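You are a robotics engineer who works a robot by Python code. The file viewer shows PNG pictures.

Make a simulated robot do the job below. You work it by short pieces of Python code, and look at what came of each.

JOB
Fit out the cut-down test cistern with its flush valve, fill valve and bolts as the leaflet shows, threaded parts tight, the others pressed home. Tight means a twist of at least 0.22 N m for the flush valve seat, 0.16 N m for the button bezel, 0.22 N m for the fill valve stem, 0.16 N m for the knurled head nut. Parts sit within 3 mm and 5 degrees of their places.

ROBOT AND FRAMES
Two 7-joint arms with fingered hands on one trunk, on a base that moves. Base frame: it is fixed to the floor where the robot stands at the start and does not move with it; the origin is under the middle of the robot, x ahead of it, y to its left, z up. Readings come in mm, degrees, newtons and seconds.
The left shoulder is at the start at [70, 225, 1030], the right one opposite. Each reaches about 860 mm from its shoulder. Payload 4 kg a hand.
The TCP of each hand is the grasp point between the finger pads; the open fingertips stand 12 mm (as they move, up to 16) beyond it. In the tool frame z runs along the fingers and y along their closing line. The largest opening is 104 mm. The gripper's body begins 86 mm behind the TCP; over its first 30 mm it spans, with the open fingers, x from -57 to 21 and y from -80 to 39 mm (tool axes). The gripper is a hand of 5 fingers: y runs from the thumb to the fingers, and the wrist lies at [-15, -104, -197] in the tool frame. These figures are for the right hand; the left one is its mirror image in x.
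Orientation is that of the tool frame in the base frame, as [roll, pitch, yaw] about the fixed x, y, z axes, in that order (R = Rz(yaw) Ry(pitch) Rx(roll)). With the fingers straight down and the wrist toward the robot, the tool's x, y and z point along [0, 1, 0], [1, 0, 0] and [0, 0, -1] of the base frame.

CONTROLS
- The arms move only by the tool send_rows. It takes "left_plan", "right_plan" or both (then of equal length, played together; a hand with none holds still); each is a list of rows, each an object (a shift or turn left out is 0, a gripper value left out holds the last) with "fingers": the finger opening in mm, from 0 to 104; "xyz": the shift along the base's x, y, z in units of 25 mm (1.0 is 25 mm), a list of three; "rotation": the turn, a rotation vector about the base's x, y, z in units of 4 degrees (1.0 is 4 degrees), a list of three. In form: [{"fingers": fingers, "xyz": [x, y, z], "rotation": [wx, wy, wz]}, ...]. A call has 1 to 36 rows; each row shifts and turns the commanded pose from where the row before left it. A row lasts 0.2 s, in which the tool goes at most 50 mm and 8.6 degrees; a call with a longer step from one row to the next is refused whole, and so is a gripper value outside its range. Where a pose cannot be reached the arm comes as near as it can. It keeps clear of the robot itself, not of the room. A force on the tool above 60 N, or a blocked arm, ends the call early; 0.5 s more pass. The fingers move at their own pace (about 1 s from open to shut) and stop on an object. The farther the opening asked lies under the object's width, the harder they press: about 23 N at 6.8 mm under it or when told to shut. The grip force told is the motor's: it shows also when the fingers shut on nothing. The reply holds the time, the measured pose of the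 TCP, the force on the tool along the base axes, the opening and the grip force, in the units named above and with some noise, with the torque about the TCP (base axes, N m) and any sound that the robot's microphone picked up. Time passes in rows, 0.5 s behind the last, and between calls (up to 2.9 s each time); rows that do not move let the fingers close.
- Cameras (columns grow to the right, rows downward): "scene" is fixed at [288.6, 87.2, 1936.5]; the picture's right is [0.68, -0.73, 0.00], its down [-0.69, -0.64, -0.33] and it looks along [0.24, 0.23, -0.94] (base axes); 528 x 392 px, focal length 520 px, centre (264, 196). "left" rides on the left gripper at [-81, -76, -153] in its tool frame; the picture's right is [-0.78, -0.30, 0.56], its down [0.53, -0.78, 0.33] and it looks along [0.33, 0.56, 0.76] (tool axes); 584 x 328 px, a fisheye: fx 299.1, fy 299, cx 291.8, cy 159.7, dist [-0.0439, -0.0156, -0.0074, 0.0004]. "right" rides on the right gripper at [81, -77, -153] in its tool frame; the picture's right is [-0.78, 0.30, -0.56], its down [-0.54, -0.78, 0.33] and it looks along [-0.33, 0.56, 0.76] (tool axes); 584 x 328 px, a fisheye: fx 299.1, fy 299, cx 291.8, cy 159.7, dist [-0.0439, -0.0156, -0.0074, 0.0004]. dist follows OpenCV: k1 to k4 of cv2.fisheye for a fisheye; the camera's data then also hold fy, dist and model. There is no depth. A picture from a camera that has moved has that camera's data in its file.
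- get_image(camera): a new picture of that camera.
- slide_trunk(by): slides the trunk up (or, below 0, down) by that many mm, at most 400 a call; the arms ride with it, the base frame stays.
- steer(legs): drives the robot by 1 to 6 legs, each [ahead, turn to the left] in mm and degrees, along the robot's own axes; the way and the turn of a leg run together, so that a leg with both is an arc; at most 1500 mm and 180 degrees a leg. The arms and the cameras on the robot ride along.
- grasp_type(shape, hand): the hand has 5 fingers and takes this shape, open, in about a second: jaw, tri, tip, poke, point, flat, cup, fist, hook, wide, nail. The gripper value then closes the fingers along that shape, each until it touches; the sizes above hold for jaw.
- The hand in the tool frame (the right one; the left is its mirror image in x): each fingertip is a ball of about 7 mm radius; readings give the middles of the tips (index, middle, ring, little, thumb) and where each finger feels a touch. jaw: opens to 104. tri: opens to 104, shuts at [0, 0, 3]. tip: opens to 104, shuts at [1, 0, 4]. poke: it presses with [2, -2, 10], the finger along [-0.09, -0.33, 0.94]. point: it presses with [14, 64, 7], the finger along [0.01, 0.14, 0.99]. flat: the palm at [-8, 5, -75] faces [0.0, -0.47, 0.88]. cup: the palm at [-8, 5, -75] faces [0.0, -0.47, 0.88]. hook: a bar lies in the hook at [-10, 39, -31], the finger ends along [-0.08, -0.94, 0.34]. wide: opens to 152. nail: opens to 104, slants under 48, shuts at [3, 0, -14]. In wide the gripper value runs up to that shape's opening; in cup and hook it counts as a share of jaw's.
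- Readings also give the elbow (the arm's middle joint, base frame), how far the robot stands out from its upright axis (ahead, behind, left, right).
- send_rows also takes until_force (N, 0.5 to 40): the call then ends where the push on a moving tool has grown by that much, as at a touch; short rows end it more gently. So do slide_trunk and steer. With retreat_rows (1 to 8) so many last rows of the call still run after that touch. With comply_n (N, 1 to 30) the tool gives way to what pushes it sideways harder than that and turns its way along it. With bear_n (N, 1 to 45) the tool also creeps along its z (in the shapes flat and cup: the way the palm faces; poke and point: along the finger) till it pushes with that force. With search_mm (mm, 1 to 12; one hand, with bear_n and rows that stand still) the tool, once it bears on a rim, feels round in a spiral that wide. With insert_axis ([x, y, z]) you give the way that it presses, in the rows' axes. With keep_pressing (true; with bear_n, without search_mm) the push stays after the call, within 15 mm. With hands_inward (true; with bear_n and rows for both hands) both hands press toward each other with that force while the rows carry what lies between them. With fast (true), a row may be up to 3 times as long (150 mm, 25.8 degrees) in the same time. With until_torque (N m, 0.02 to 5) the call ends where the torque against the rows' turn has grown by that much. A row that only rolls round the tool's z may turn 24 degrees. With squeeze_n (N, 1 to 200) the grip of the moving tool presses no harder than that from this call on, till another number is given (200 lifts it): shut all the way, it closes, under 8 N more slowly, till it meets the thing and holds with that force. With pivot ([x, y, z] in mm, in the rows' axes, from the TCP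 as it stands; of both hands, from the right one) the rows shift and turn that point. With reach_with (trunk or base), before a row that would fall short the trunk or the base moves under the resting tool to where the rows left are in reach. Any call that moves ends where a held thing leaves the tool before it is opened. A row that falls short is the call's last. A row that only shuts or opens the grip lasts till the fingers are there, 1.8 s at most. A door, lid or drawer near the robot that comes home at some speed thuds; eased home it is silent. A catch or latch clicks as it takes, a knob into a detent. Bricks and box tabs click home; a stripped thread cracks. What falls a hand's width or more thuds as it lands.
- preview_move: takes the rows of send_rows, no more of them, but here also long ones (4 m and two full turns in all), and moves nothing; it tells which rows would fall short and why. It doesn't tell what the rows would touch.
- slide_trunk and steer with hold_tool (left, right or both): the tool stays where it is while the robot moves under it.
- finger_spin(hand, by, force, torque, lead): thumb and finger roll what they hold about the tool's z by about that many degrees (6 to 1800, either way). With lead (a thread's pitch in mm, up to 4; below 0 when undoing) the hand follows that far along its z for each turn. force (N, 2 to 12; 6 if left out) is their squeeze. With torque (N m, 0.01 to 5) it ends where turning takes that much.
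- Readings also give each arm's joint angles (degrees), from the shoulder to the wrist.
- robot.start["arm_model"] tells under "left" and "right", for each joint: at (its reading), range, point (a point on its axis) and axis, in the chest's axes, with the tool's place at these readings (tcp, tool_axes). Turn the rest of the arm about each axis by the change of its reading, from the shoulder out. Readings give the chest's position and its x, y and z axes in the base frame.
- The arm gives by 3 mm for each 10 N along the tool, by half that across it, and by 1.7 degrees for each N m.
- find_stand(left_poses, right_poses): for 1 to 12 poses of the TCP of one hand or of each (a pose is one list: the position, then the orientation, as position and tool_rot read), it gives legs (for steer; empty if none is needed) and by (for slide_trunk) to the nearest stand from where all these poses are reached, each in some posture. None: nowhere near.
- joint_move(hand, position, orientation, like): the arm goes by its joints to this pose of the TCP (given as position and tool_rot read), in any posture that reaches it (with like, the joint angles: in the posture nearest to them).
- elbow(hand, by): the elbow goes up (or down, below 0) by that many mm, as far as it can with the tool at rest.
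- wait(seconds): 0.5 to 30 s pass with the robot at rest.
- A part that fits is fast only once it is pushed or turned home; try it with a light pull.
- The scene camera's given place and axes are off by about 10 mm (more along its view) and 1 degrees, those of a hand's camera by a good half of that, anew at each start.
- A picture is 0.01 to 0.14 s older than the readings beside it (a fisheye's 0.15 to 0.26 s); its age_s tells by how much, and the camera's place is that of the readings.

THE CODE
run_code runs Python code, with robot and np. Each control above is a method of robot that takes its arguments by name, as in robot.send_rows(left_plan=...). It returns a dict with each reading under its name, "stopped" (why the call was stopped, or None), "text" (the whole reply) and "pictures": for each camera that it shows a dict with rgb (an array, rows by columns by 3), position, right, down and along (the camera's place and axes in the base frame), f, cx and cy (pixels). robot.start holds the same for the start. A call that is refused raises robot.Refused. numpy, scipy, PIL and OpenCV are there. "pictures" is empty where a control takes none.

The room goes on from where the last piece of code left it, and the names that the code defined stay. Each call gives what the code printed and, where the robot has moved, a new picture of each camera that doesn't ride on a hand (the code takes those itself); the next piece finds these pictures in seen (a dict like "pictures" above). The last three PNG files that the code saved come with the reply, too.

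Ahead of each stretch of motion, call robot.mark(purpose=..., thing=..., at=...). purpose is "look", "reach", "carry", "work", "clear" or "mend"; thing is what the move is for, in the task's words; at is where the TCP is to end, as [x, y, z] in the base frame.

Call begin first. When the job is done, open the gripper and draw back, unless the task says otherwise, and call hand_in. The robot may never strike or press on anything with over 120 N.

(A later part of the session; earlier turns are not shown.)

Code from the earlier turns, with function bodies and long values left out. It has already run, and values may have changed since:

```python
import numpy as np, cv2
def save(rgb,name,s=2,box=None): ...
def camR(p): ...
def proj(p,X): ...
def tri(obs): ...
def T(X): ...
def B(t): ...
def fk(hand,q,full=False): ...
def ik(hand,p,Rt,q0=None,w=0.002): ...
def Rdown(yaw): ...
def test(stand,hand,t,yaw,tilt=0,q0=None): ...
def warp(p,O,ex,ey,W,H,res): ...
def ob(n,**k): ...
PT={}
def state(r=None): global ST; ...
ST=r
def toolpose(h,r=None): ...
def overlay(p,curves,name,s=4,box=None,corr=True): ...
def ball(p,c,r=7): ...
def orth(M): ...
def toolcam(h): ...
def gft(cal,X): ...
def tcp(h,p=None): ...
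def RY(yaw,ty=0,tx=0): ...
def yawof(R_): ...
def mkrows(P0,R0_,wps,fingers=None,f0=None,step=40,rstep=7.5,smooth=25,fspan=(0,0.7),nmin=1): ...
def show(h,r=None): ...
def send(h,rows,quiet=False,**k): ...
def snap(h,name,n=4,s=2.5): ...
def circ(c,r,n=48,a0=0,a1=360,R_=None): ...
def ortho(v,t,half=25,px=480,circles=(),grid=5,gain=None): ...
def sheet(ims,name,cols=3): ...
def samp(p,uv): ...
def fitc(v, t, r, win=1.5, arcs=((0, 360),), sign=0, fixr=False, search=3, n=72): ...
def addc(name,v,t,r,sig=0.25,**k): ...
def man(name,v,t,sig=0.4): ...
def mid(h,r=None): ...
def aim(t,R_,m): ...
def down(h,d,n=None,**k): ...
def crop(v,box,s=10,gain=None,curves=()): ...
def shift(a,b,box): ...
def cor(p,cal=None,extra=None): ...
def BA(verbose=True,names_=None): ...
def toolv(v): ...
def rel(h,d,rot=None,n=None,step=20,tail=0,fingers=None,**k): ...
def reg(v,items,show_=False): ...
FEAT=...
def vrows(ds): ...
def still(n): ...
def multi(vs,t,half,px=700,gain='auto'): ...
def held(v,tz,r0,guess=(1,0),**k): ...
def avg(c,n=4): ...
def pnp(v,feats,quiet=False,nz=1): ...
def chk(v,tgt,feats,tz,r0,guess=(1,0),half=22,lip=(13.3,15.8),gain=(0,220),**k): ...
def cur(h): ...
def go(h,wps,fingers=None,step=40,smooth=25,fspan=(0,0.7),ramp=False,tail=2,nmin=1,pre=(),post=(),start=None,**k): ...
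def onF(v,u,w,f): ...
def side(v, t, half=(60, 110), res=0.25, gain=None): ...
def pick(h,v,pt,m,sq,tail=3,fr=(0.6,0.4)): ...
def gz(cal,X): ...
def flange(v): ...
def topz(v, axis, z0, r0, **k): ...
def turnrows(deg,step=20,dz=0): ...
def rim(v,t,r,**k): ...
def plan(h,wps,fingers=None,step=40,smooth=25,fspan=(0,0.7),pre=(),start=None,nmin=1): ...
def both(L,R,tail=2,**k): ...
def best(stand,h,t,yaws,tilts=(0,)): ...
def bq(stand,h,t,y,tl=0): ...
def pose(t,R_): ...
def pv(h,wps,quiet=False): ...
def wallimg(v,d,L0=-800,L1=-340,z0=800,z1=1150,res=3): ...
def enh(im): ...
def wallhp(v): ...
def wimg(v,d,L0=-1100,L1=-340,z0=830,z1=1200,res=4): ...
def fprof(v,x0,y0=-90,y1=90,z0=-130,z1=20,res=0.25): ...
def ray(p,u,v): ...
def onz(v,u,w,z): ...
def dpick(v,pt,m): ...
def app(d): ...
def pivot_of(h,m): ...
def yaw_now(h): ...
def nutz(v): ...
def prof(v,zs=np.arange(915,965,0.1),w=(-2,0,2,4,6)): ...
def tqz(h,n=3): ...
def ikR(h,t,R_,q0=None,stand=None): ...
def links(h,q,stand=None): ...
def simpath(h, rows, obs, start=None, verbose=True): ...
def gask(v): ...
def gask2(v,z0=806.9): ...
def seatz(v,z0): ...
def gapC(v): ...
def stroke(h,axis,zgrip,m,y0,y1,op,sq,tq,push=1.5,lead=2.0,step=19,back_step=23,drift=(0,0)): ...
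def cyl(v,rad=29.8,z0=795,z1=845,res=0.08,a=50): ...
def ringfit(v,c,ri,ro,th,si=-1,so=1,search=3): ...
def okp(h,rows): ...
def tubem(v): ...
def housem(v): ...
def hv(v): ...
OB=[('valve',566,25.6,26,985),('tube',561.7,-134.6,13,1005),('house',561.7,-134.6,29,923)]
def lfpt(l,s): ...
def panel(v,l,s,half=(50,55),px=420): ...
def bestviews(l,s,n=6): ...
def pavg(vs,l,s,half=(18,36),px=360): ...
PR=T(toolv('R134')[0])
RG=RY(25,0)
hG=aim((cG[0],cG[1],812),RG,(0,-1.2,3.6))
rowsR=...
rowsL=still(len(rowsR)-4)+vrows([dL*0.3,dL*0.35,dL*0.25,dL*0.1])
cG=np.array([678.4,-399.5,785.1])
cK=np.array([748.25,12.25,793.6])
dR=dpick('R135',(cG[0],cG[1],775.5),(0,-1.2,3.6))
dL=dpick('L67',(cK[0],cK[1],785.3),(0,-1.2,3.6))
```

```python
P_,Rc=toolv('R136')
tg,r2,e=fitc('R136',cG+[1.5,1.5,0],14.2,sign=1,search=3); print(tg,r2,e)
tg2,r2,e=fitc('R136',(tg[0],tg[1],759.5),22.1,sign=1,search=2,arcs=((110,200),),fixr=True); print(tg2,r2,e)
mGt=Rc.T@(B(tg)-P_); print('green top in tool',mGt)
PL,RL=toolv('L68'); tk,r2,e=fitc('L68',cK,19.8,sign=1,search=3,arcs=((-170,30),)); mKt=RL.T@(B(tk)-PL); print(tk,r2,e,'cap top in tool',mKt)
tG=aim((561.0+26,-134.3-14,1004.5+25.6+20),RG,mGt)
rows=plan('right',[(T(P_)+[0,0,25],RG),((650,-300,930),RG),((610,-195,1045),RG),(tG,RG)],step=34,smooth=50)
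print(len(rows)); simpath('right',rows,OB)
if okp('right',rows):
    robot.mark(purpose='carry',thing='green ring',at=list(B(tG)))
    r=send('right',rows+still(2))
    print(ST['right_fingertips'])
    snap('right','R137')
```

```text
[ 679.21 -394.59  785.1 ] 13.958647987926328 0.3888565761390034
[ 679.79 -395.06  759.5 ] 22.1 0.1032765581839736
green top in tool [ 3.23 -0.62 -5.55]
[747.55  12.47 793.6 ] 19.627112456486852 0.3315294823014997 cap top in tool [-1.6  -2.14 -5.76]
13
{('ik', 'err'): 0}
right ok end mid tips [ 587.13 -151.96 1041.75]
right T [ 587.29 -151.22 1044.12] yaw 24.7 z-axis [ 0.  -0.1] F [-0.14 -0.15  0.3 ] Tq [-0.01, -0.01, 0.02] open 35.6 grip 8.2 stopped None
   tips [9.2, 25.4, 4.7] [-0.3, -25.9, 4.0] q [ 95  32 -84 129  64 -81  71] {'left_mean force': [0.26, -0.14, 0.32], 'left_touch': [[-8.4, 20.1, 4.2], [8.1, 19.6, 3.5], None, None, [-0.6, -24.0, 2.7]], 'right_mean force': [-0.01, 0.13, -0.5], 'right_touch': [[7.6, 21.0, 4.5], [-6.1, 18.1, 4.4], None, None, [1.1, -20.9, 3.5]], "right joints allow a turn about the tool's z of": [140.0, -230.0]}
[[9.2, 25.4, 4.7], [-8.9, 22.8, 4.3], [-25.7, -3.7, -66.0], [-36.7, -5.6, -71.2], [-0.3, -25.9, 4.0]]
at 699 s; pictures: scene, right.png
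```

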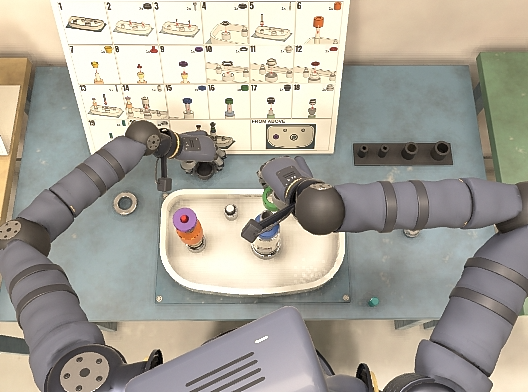

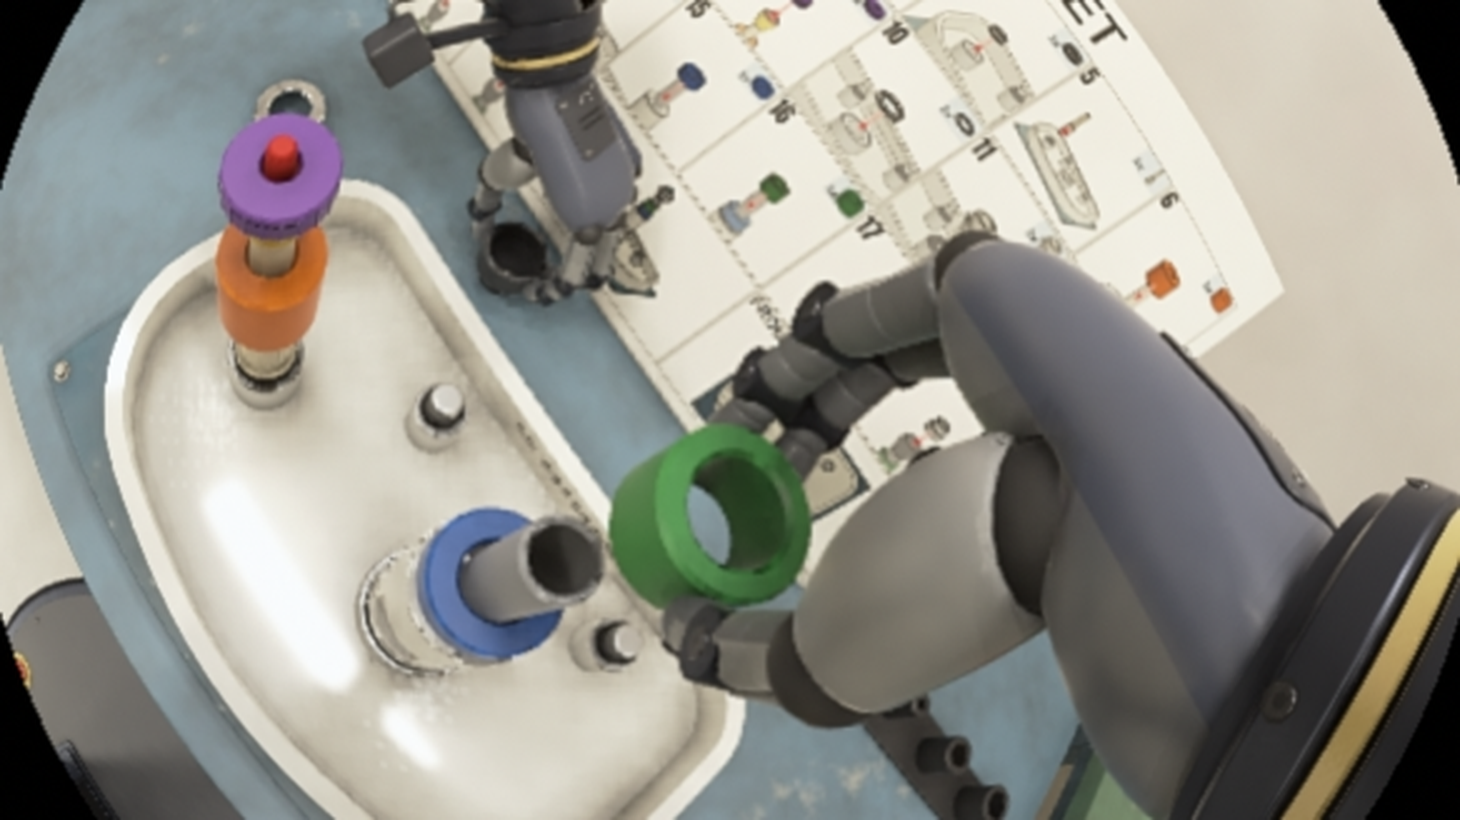

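```python
v='R137'; P_,Rc=toolv(v); g=T(P_+Rc@mGt); print('pred green top',g)
tt,r2,e=fitc(v,(561.2,-134.3,1004.5),9.85,sign=1,search=3); print('tube',tt,r2,e)
g1,r2,e=fitc(v,g,14.0,sign=1,search=1.5); print('green top',g1,r2,e)
g2,r2,e=fitc(v,g-[0,0,25.6],22.1,sign=1,search=1.5,arcs=((110,200),),fixr=True); print('green bot out',g2,r2,e)
g3,r2,e=fitc(v,g-[0,0,25.6],13.6,sign=-1,search=1.5,arcs=((-70,20),),fixr=True); print('green bot in',g3,r2,e)
print(topz(v,(561.2,-134.5),943,25.4,arcs=((-150,-60),(30,110)),search=3,sign=1))
for nm,z,rr in (('b1top',0,0),('b2top',0,0)):
    print(nm,fitc(v,T(PT[nm]),FEAT[nm][0],**FEAT[nm][1]),T(PT[nm]))
sheet([ortho(v,tt,half=25,px=600,circles=[(*tt,9.85),(*tt,12.4)]),ortho(v,(561.2,-134.5,943),half=40,px=600,circles=[(561.2,-134.5,943,25.2),(561.2,-134.5,943,15.2),(561.2,-134.5,926,25.8),(561.2,-134.5,926,28.3)])],'a.png',2)
```

```text
pred green top [ 585.37 -148.54 1049.67]
tube [ 561.43 -135.73 1004.5 ] 9.83730694114632 0.2609341661651718
green top [ 584.93 -147.76 1049.67] 14.499929908805358 0.3642948725861977
green bot out [ 585.86 -148.73 1024.07] 22.1 0.3582850542925614
green bot in [ 586.43 -149.2  1024.07] 13.6 0.12862741163402286
R137 rim z 946.7 r 25.64 side miss [-0.06 -0.21] rms 0.19
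946.6622611699639
b1top (array([ 636.58, -213.94,  827.4 ]), np.float64(8.88117811861749), 0.30375456245977883) [ 637.48 -214.13  827.4 ]
b2top (array([634.62, -54.29, 827.4 ]), np.float64(8.19052379327021), 0.35770451270361364) [635.5  -53.64 827.4 ]
at 699 s; pictures: a.png
```

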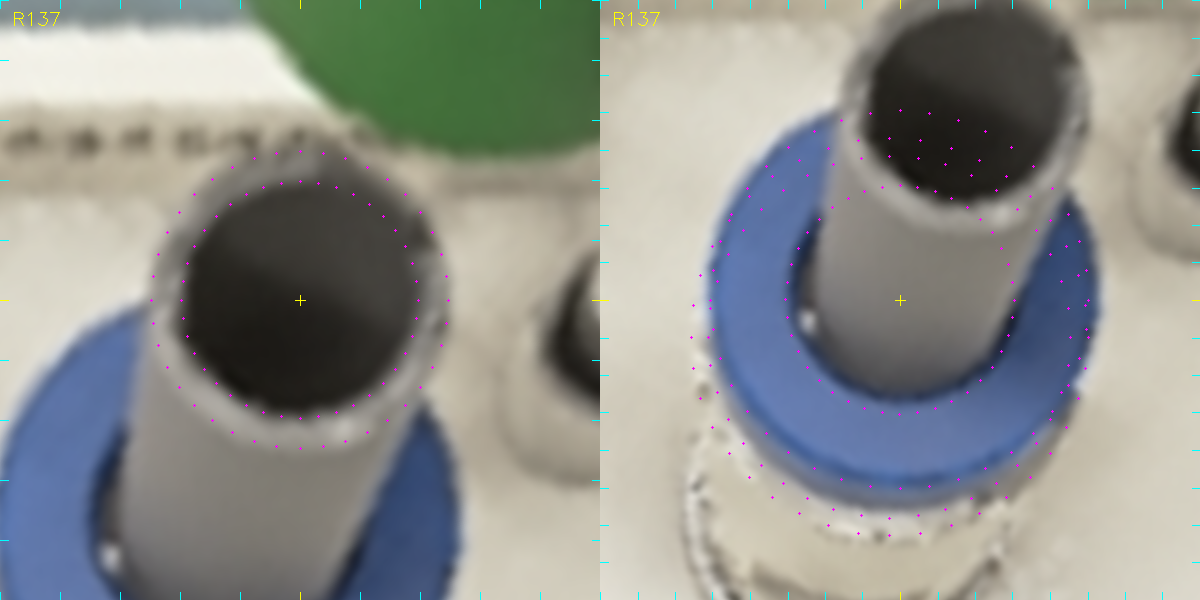

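```python
dx=np.array([561.4-586.0,-135.5+148.9,0])
robot.mark(purpose='carry',thing='green ring',at=list(B(T(P_)+dx+[0,0,-81])))
rows=vrows([dx*0.55+[0,0,-4],dx*0.4+[0,0,-7],dx*0.05+[0,0,-4]])
r=send('right',rows+still(1),quiet=True)
r=send('right',vrows([[0,0,-5],[0,0,-5],[0,0,-10],[0,0,-15],[0,0,-15],[0,0,-5]])+still(2),until_force=3)
print(ST['right_fingertips'])
snap('right','R138')
```

```text
right T [ 562.98 -138.28  973.38] yaw 24.7 z-axis [ 0.4 -0. ] F [-0.64  0.05 -0.4 ] Tq [0.01, -0.02, 0.03] open 35.9 grip 8.5 stopped None
   tips [9.2, 25.4, 4.7] [-0.3, -25.9, 4.0] q [ 87  29 -92 133  50 -81  79] {'left_mean force': [0.11, -0.24, -0.07], 'left_touch': [[-7.4, 19.6, 3.1], [8.7, 18.6, 3.4], None, None, [-0.1, -23.9, 2.8]], 'right_mean force': [0.07, 0.23, 0.05], 'right_touch': [[8.4, 20.3, 3.7], [-5.7, 18.3, 3.9], None, None, [0.5, -21.0, 3.2]], "right joints allow a turn about the tool's z of": [90.0, -240.0]}
[[9.2, 25.4, 4.7], [-8.9, 22.8, 4.3], [-25.7, -3.7, -66.0], [-36.7, -5.6, -71.2], [-0.3, -25.9, 4.0]]
at 703 s; pictures: scene, right.png
```

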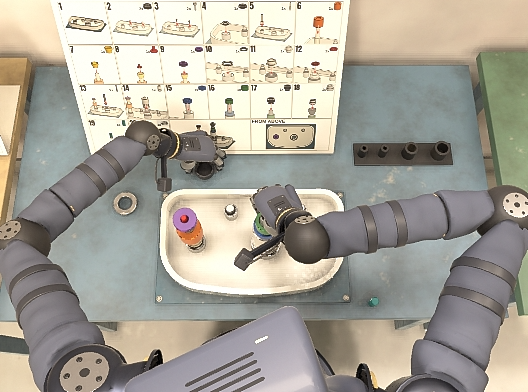

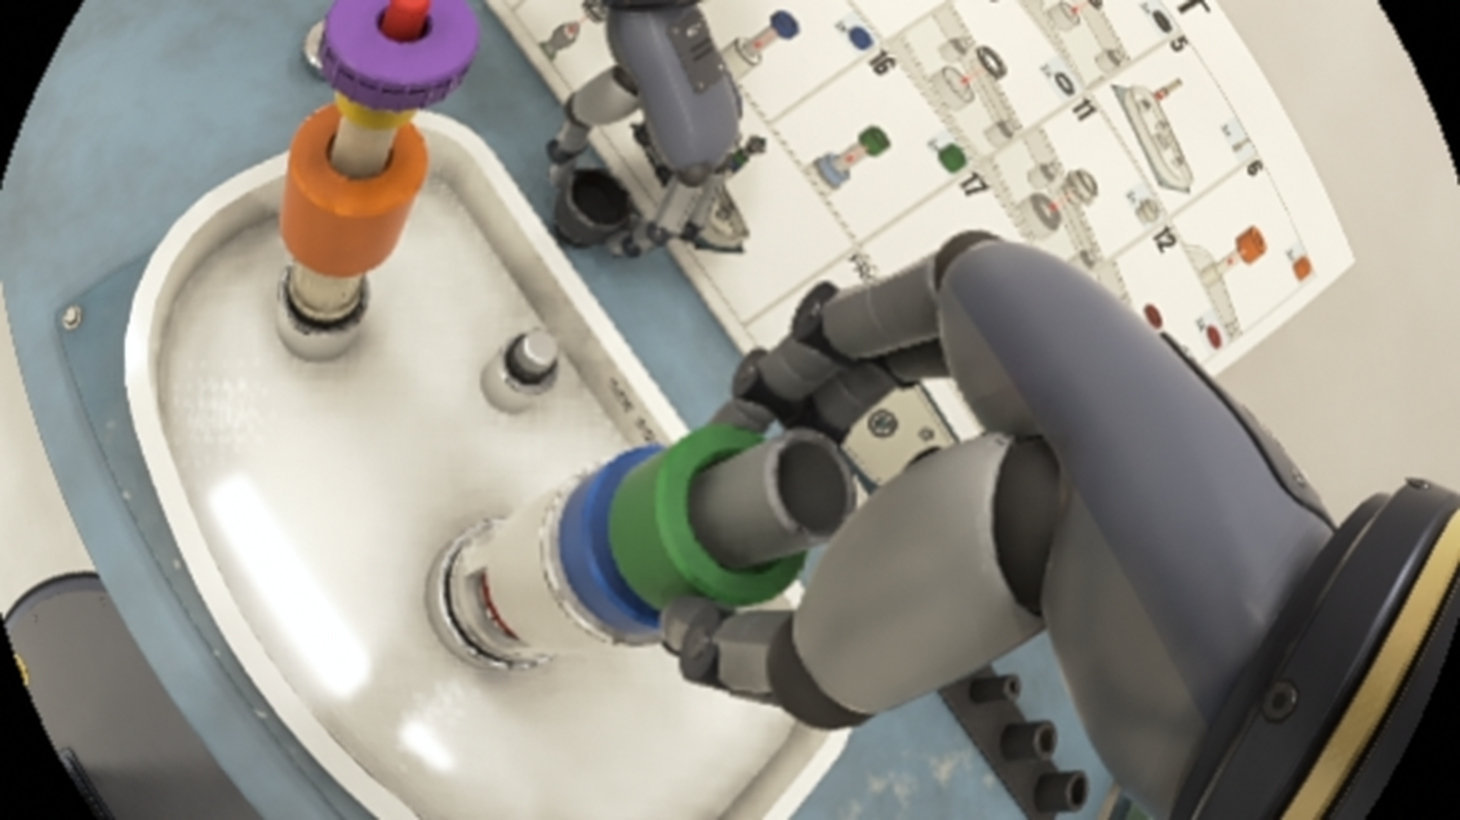

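```python
r=send('right',vrows([[0,0,-1.5]]*9)+still(2),until_force=3)
print(r.get('heard'))
snap('right','R139')
P_,Rc=toolv('R139'); print('green top',T(P_+Rc@mGt))
```

```text
right T [ 563.33 -138.55  966.45] yaw 24.7 z-axis [0.4 0. ] F [ 0.52 -1.05 -1.1 ] Tq [0.03, 0.0, -0.02] open 36.3 grip 11.9 stopped stopped in row 8 (right hand): the force on the tool changed by as much as was asked; the commanded pose now lies on the row's line, as far along as the tool got
   tips [9.2, 25.4, 4.7] [-0.4, -26.3, 3.4] q [ 86  29 -92 133  48 -81  79] {'left_touch': [[-8.0, 20.5, 4.1], [8.1, 19.0, 3.7], None, None, [-0.9, -24.0, 3.0]], 'right_touch': [[7.7, 19.4, 4.5], [-5.5, 17.5, 2.7], None, None, [0.2, -20.4, 2.5]], "right joints allow a turn about the tool's z of": [90.0, -240.0], 'stopped in row 8 (right hand)': "the force on the tool changed by as much as was asked; the commanded pose now lies on the row's line, as far along as the tool got"}
None
green top [ 561.38 -135.87  971.99]
at 705 s; pictures: scene, right.png
```

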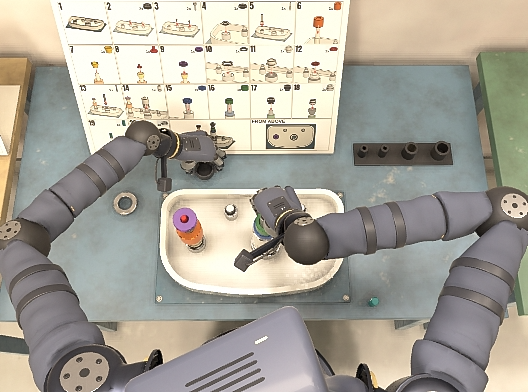

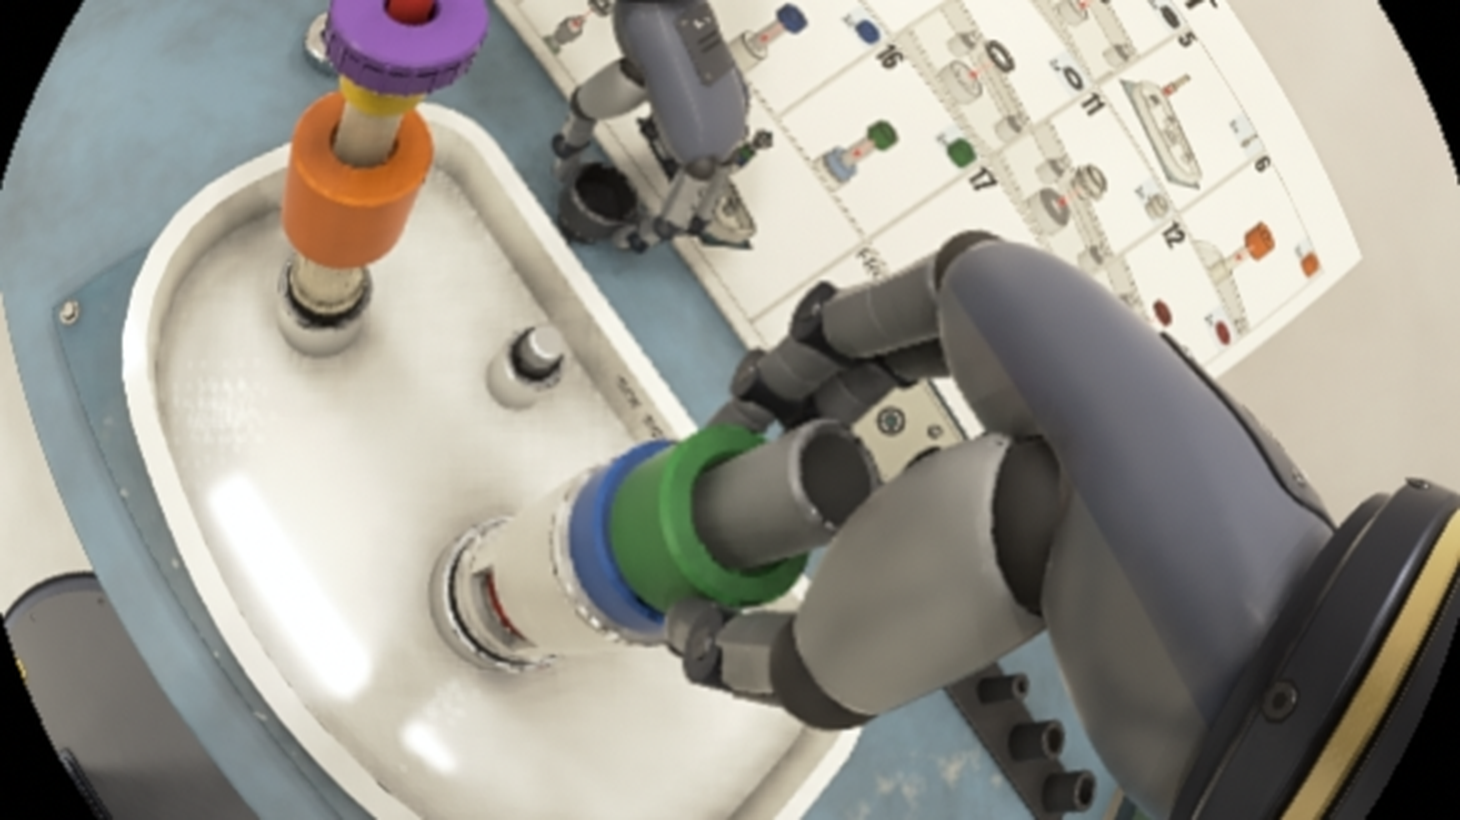

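```python
robot.mark(purpose='work',thing='green ring',at=list(B(T(P_)+[0,0,-2])))
r=send('right',still(8),bear_n=8,insert_axis=[0,0,-1])
print(r.get('heard'),ST['right_fingertips'])
snap('right','R140')
P_,Rc=toolv('R140'); g=T(P_+Rc@mGt); print('green top',g)
sheet([side(k,(561.4,-135.3,960),half=(45,70),res=0.2) for k in ('R138','R139','R140')],'a.png',3)
```

```text
right T [ 562.9  -136.84  965.21] yaw 24.8 z-axis [0.6 0.1] F [-0.47 -0.79  7.6 ] Tq [-0.02, -0.01, 0.02] open 35.9 grip 11.8 stopped None
   tips [9.2, 25.4, 4.7] [0.3, -25.7, 2.0] q [ 86  29 -92 133  48 -81  79] {'left_mean force': [-0.07, -0.04, -0.17], 'left_touch': [[-9.3, 20.7, 3.9], [8.7, 18.6, 4.0], None, None, [-1.1, -24.1, 3.0]], 'right_mean force': [0.24, -0.5, 6.47], 'right_touch': [[8.0, 20.2, 4.6], [-6.7, 18.5, 2.3], None, None, [0.3, -20.4, 2.7]], "right joints allow a turn about the tool's z of": [90.0, -240.0]}
None [[9.2, 25.4, 4.7], [-8.3, 22.0, 3.0], [-25.7, -3.7, -66.0], [-36.7, -5.6, -71.2], [0.3, -25.7, 2.0]]
green top [ 560.93 -134.18  970.75]
at 707 s; pictures: scene, right.png, a.png
```

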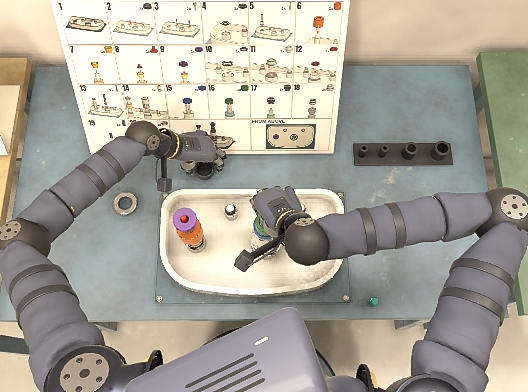

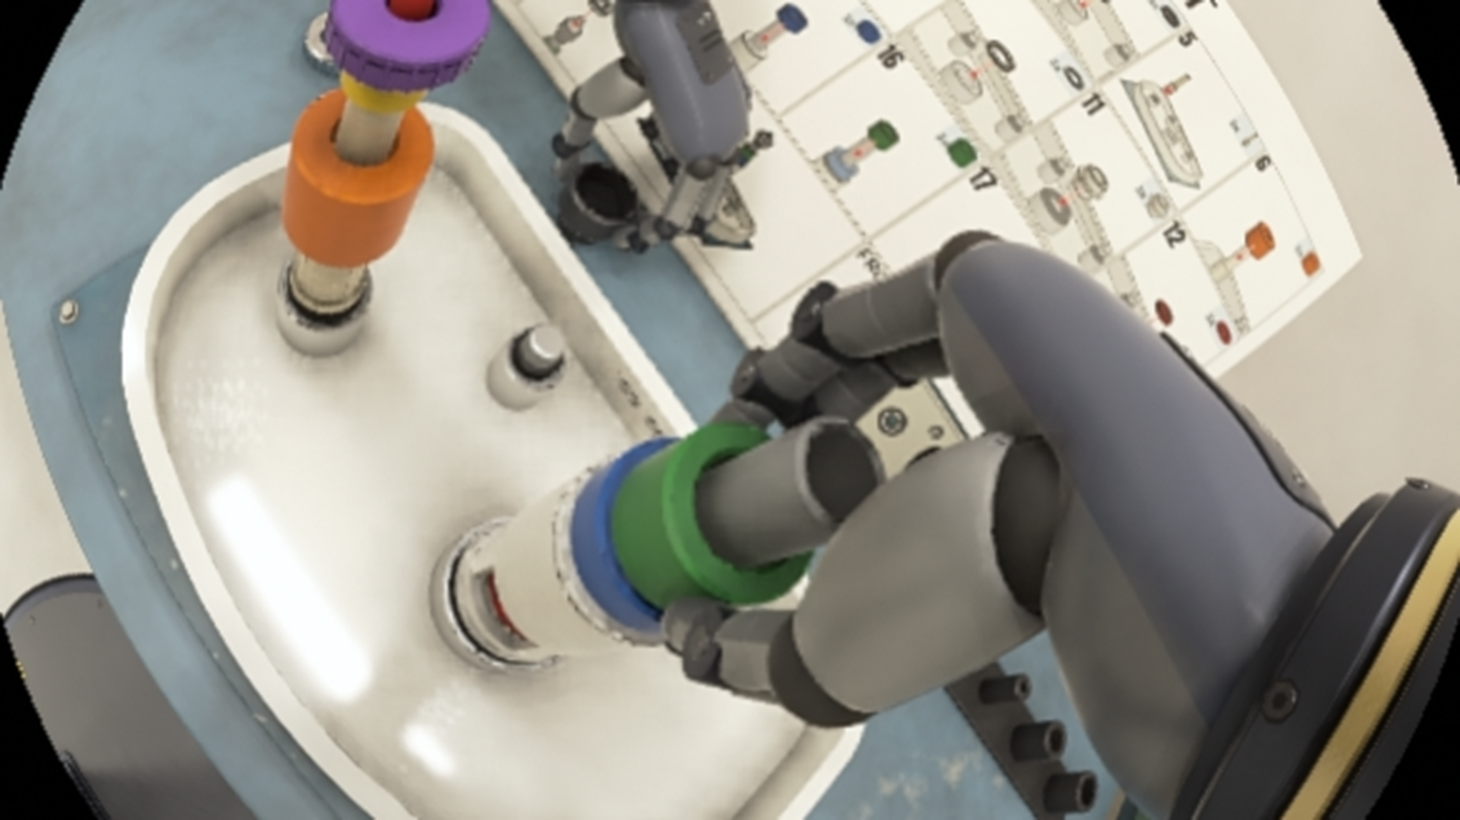

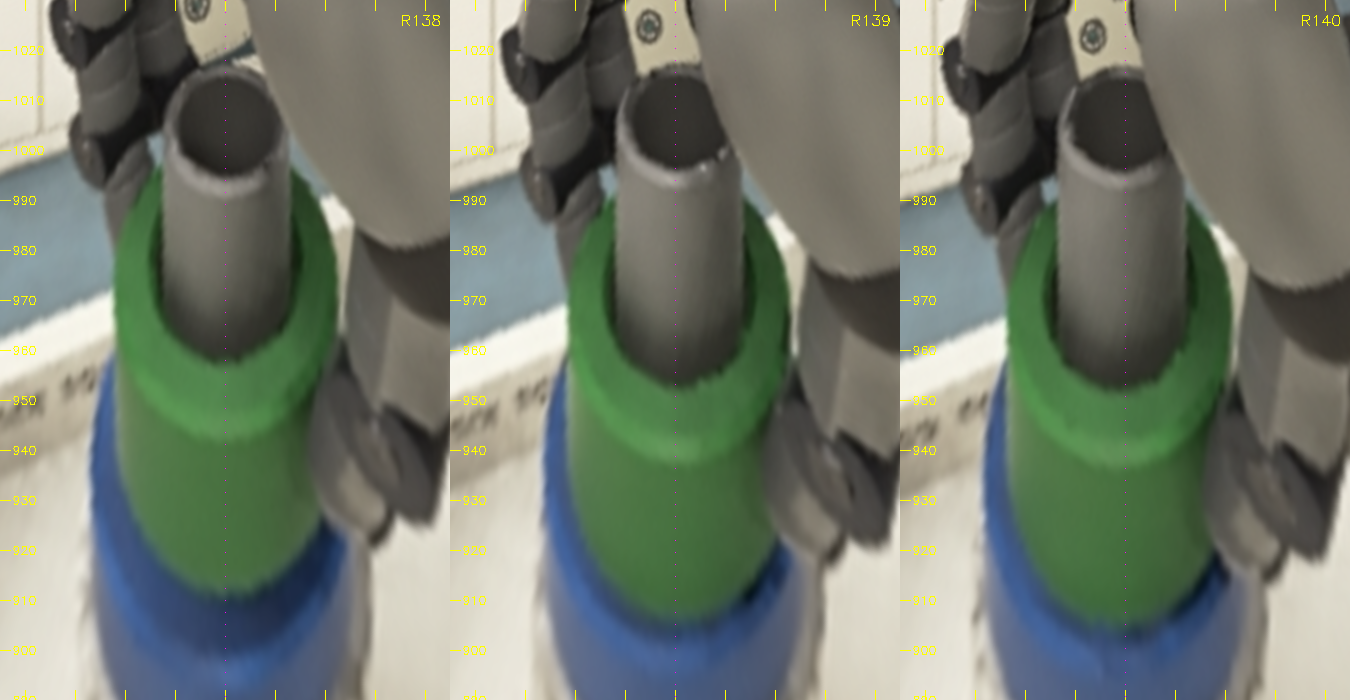

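```python
OB=[('valve',566,25.6,26,985),('tube',561.4,-135.2,13,1005),('house',561.4,-135,29,971)]
cC=np.array([598,-474,790.])
PR=T(toolv('R140')[0])
hC=aim((cC[0],cC[1],818),RG,(0,-1.2,3.6))
rowsR=plan('right',[(PR+[2,-5,24],RG),(PR+[18,-55,38],RG),((600,-400,915),RG),(hC+[0,0,18],RG),(hC,RG)],step=38,smooth=30,pre=[{'fingers':58},{'xyz':[0,0,0.1]}])
rowsR[-5]['fingers']=50
simpath('right',rowsR,OB)
RK=RY(-30)
PL=T(toolv('L68')[0])
hK=aim((561.4+30,-135.3+9,1004.5+34+20),RK,mKt)
rowsL=plan('left',[(PL+[0,0,25],RY(-75)),((715,-35,930),RY(-65)),((640,-100,1045),RY(-40)),(hK,RK)],step=33,smooth=50)
print(len(rowsR),len(rowsL)); simpath('left',rowsL,OB)
rowsL=still(2)+rowsL
if okp('right',rowsR) and okp('left',rowsL):
    robot.mark(purpose='carry',thing='dark cap (left hand); the right hand reaches for the button body',at=list(B(hK)))
    r=both(rowsL,rowsR)
    snap('right','R141'); snap('left','L69'); print(ST['left_fingertips'])
```

```text
{('tube', 'body'): 23, ('tube', 'little'): 23, ('tube', 'palm'): 6, ('house', 'palm'): 40, ('tube', 'thenar'): 19, ('house', 'thenar'): 40, ('ik', 'err'): 0}
15 12
{('valve', 'cam'): 27, ('ik', 'err'): 0}
right ok end mid tips [ 598.27 -474.92  817.25]
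left ok end mid tips [ 592.53 -123.69 1049.5 ]
left T [ 593.46 -125.96 1054.06] yaw -30.0 z-axis [ 0.2 -0.2] F [-0.36  0.06 -0.2 ] Tq [0.01, 0.0, 0.05] open 36.9 grip 11.9 stopped None
   tips [-9.5, 23.8, 3.9] [-1.2, -29.6, 2.4] q [ 88  31 -76 129  62 -88  69] {'left_mean force': [0.05, 0.31, -0.33], 'left_touch': [[-8.2, 19.9, 4.9], [6.5, 19.0, 3.4], None, None, [-0.9, -23.6, 2.3]], 'right_mean force': [0.3, -0.23, -0.4], "left joints allow a turn about the tool's z of": [230.0, -140.0], "right joints allow a turn about the tool's z of": [0.0, 0.0]}
right T [ 599.38 -474.07  818.64] yaw 24.8 z-axis [-0.1 -0. ] F [-0.52  0.76  0.2 ] Tq [0.02, -0.03, 0.01] open 49.1 grip 0.1 stopped None
   tips [8.9, 31.5, 4.3] [0.4, -33.8, 3.5] q [  69   80 -100  113   62  -27   17] {'left_mean force': [0.05, 0.31, -0.33], 'left_touch': [[-8.2, 19.9, 4.9], [6.5, 19.0, 3.4], None, None, [-0.9, -23.6, 2.3]], 'right_mean force': [0.3, -0.23, -0.4], "left joints allow a turn about the tool's z of": [230.0, -140.0], "right joints allow a turn about the tool's z of": [0.0, 0.0]}
[[-9.5, 23.8, 3.9], [7.9, 23.0, 4.0], [25.3, -4.7, -66.6], [36.7, -5.7, -70.5], [-1.2, -29.6, 2.4]]
at 712 s; pictures: scene, right.png, left.png
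```

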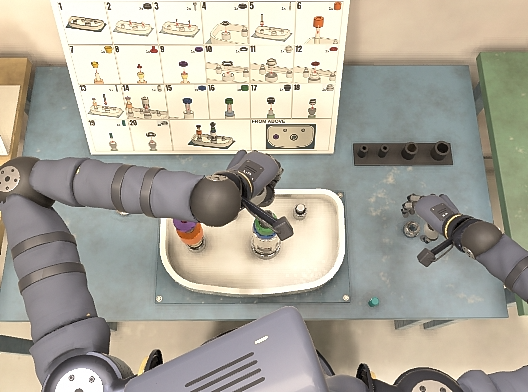

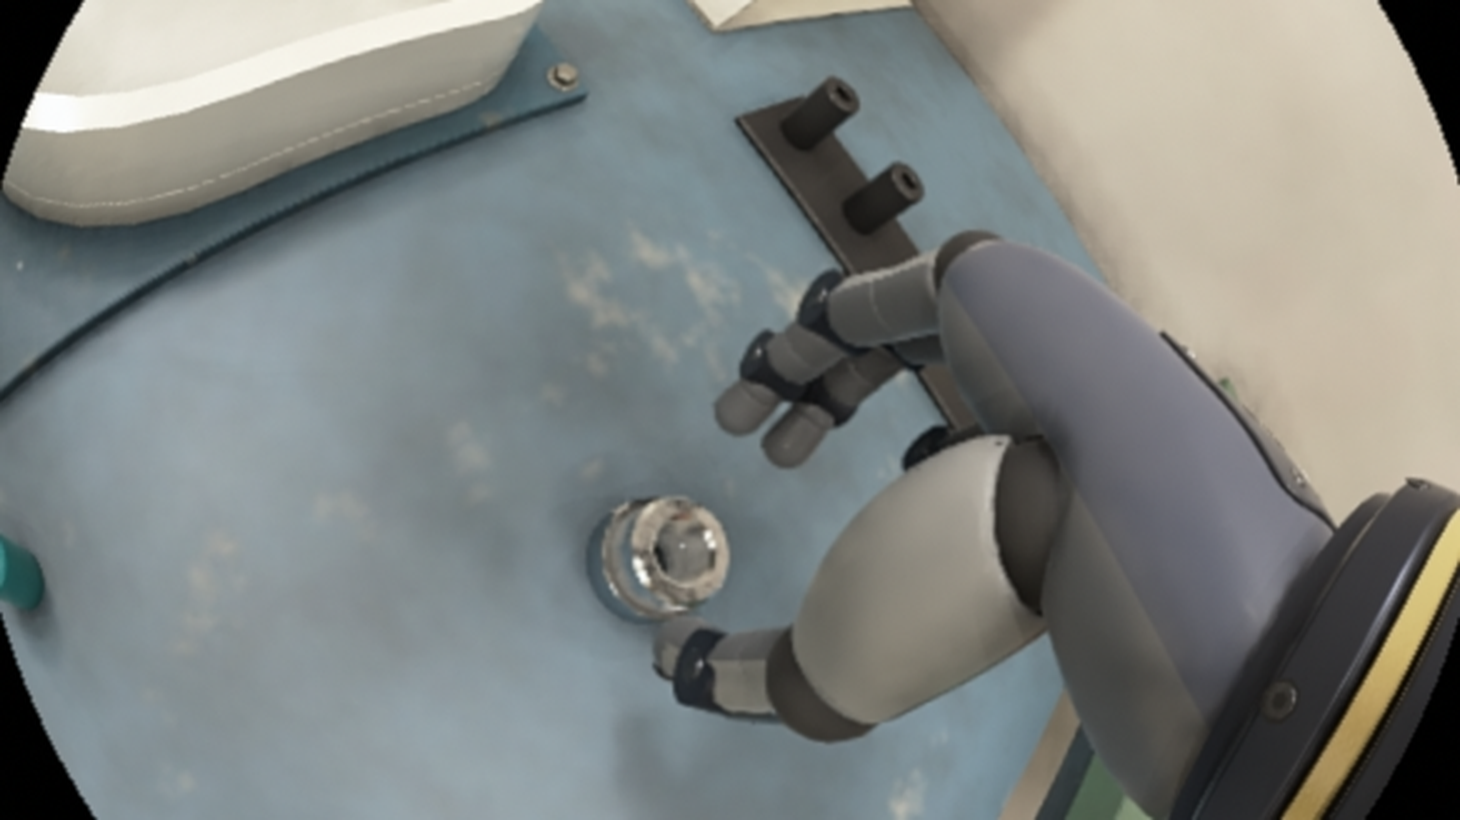

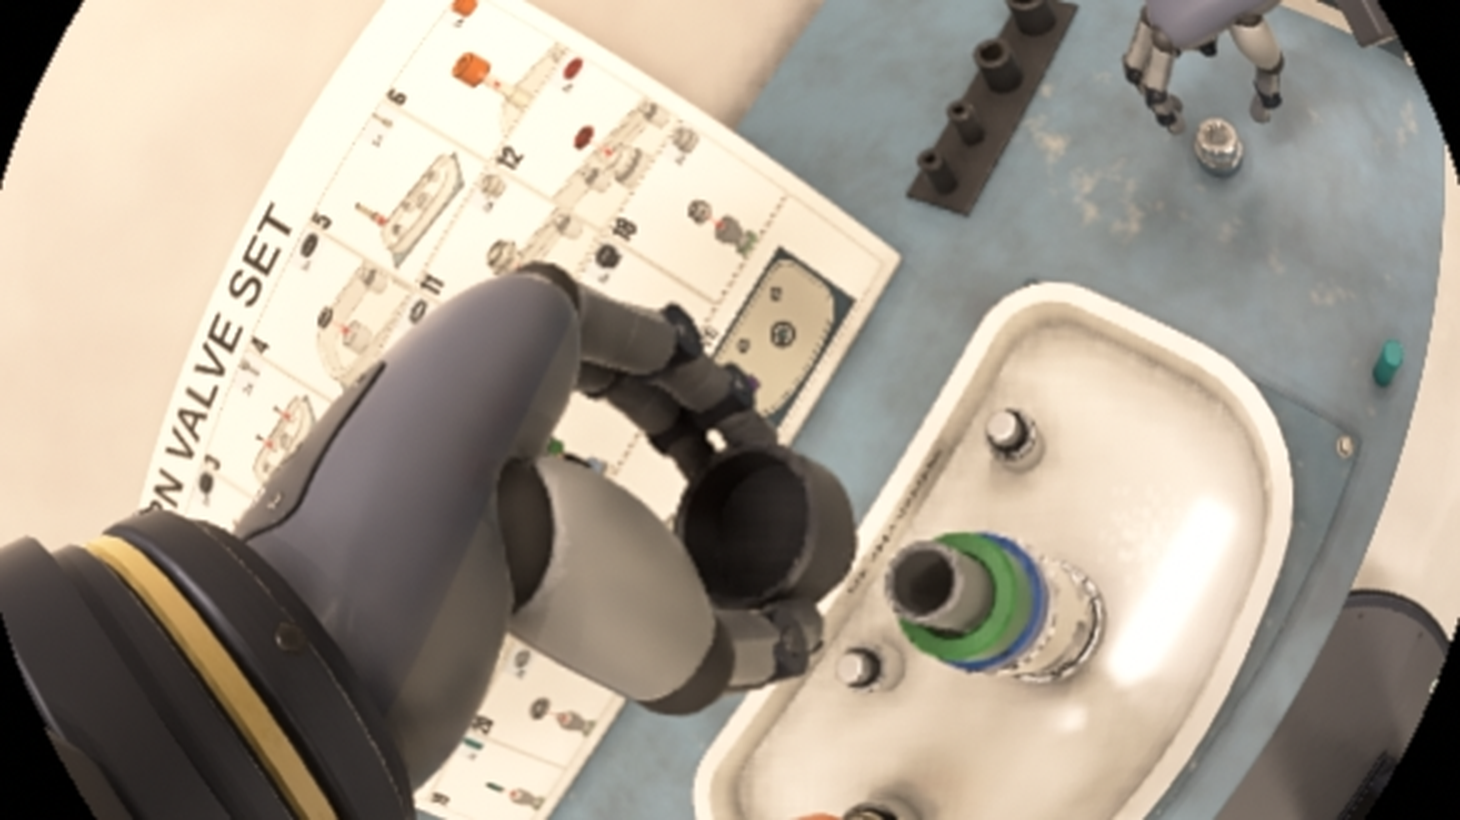

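```python
v='L69'; PL,RL=toolv(v); k=T(PL+RL@mKt); print('pred cap top',k)
tt,r2,e=fitc(v,(561.4,-135.2,1004.5),9.85,sign=1,search=3); print('tube',tt,r2,e)
k1,r2,e=fitc(v,k,19.7,sign=1,search=2,arcs=((-125,75),)); print('cap top',k1,r2,e, RL.T@(B(k1)-PL))
k2,r2,e=fitc(v,k-[0,0,19.5],22.3,sign=1,search=1.5,arcs=((160,250),),fixr=True); print('cup bot',k2,r2,e)
P8,R8=toolv('L68'); k3,r2,e=fitc('L68',T(P8+R8@mKt)-[0,0,19.5],22.3,sign=1,search=1.5,arcs=((115,205),),fixr=True); print('cup bot in tool now',RL.T@(B(k2)-PL),'at pick',R8.T@(B(k3)-P8))
for nm in ('b1top','b2top'): print(nm,fitc(v,T(PT[nm]),FEAT[nm][0],**FEAT[nm][1]),T(PT[nm]))
print('green',fitc(v,(561.4,-135.2,971),22.0,sign=0,search=2,arcs=((100,290),)))
ims=[ortho(v,tt,half=25,px=480,circles=[(*tt,9.85),(*tt,12.4)]),ortho(v,k1,half=40,px=480,gain='auto',circles=[(*k1,19.7),(*k2,22.3)]),ortho('R141',cC,half=30,px=480,circles=[(*cC,15),(cC[0],cC[1],759.5,18)])]
ims+=[cv2.resize(side(k_,(598,-474,778),half=(30,30),res=0.125),(480,480)) for k_ in ('R141','L69','R2')]
sheet(ims,'a.png',3)
print([(j['at'],j['range']) for j in robot.start['arm_model']['right']['joints']] if 'joints' in robot.start['arm_model']['right'] else robot.start['arm_model']['right'])
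```

```text
pred cap top [ 590.79 -126.25 1059.81]
tube [ 561.88 -134.9  1004.5 ] 9.91659734652884 0.3690889715391044
cap top [ 591.5  -126.46 1059.81] 18.77962291627101 0.24045421093385133 [-1.42 -1.42 -5.76]
cup bot [ 589.66 -125.43 1040.31] 22.3 0.35343609512215596
cup bot in tool now [-1.44 -3.62 13.73] at pick [-1.3  -3.61 13.73]
b1top (array([ 636.08, -214.04,  827.4 ]), np.float64(8.10603870604049), 0.2874263246498327) [ 637.48 -214.13  827.4 ]
b2top (array([634.14, -54.78, 827.4 ]), np.float64(8.371411876143025), 0.3070689240190968) [635.5  -53.64 827.4 ]
green (array([ 561.78, -133.9 ,  971.  ]), np.float64(22.49867264271499), 0.30359363699327796)
{'at': [73.56, 37.74, -43.99, 123.74, 57.99, -115.17, 61.65], 'range': [[-66.0, 170.0], [-23.0, 147.0], [-147.0, 147.0], [2.0, 144.0], [-164.0, 164.0], [-115.0, 115.0], [-172.0, 172.0]], 'point': [[69.8, -155.0, 0.1], [69.8, -225.0, 0.1], [144.9, -285.6, -22.1], [332.4, -416.0, -62.4], [360.4, -341.1, -0.4], [378.7, -173.1, 125.6], [411.8, -173.1, 81.7]], 'axis': [[0.0, -1.0, 0.0], [-0.2829, 0.0, -0.9592], [0.7585, -0.612, -0.2237], [-0.2259, -0.569, 0.7907], [0.087, 0.7967, 0.5981], [0.703, -0.4745, 0.5298], [0.6019, 0.0001, -0.7986]], 'slides': [False, False, False, False, False, False, False], 'tcp': [483.2, -158.1, -71.6], 'tool_axes': [[-0.0004, 1.0, -0.0002], [1.0, 0.0004, 0.0001], [0.0001, -0.0002, -1.0]]}
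at 712 s; pictures: a.png
```

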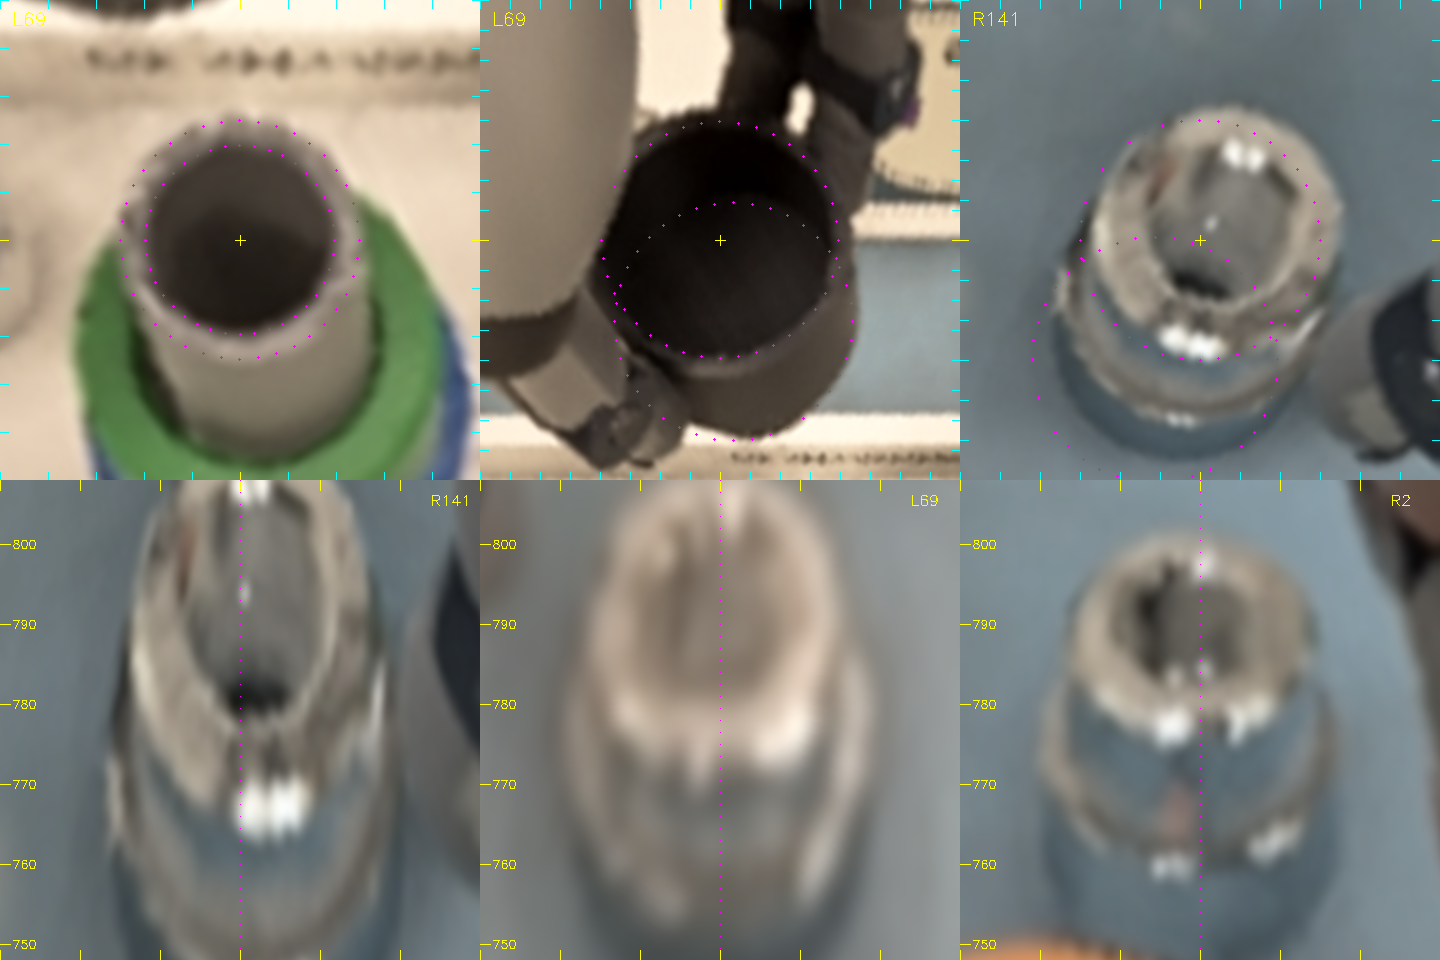

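```python
dx=np.array([561.9-590.7,-134.9+126.1,0])
robot.mark(purpose='carry',thing='dark cap',at=list(B(T(PL)+dx+[0,0,-37])))
rows=vrows([dx*0.55+[0,0,-4],dx*0.4+[0,0,-7],dx*0.05+[0,0,-5]])
r=send('left',rows+still(1),quiet=True)
r=send('left',vrows([[0,0,-3]]*4+[[0,0,-2.5]]*6)+still(2),until_force=3)
print(r.get('heard'),ST['left_fingertips'])
snap('left','L70'); PL,RL=toolv('L70'); print('cap top',T(PL+RL@mKt))
```

```text
left T [ 565.36 -134.77 1019.93] yaw -30.1 z-axis [ 0.2 -0.2] F [ 0.44 -0.69 -1.  ] Tq [0.03, 0.0, -0.02] open 37.4 grip 12.6 stopped stopped in row 8 (left hand): the force on the tool changed by as much as was asked; the commanded pose now lies on the row's line, as far along as the tool got
   tips [-9.5, 23.8, 3.9] [0.4, -29.8, 3.2] q [ 86  29 -80 134  56 -90  76] {'left_touch': [[-8.1, 20.1, 4.2], [7.0, 19.2, 3.0], None, None, [-1.1, -25.4, 2.7]], "left joints allow a turn about the tool's z of": [240.0, -120.0], 'heard': 'snap', 'stopped in row 8 (left hand)': "the force on the tool changed by as much as was asked; the commanded pose now lies on the row's line, as far along as the tool got"}
snap [[-9.5, 23.8, 3.9], [8.8, 22.6, 4.2], [25.3, -4.7, -66.6], [36.7, -5.7, -70.5], [0.4, -29.8, 3.2]]
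cap top [ 562.69 -135.07 1025.68]
at 715 s; pictures: scene, left.png
```

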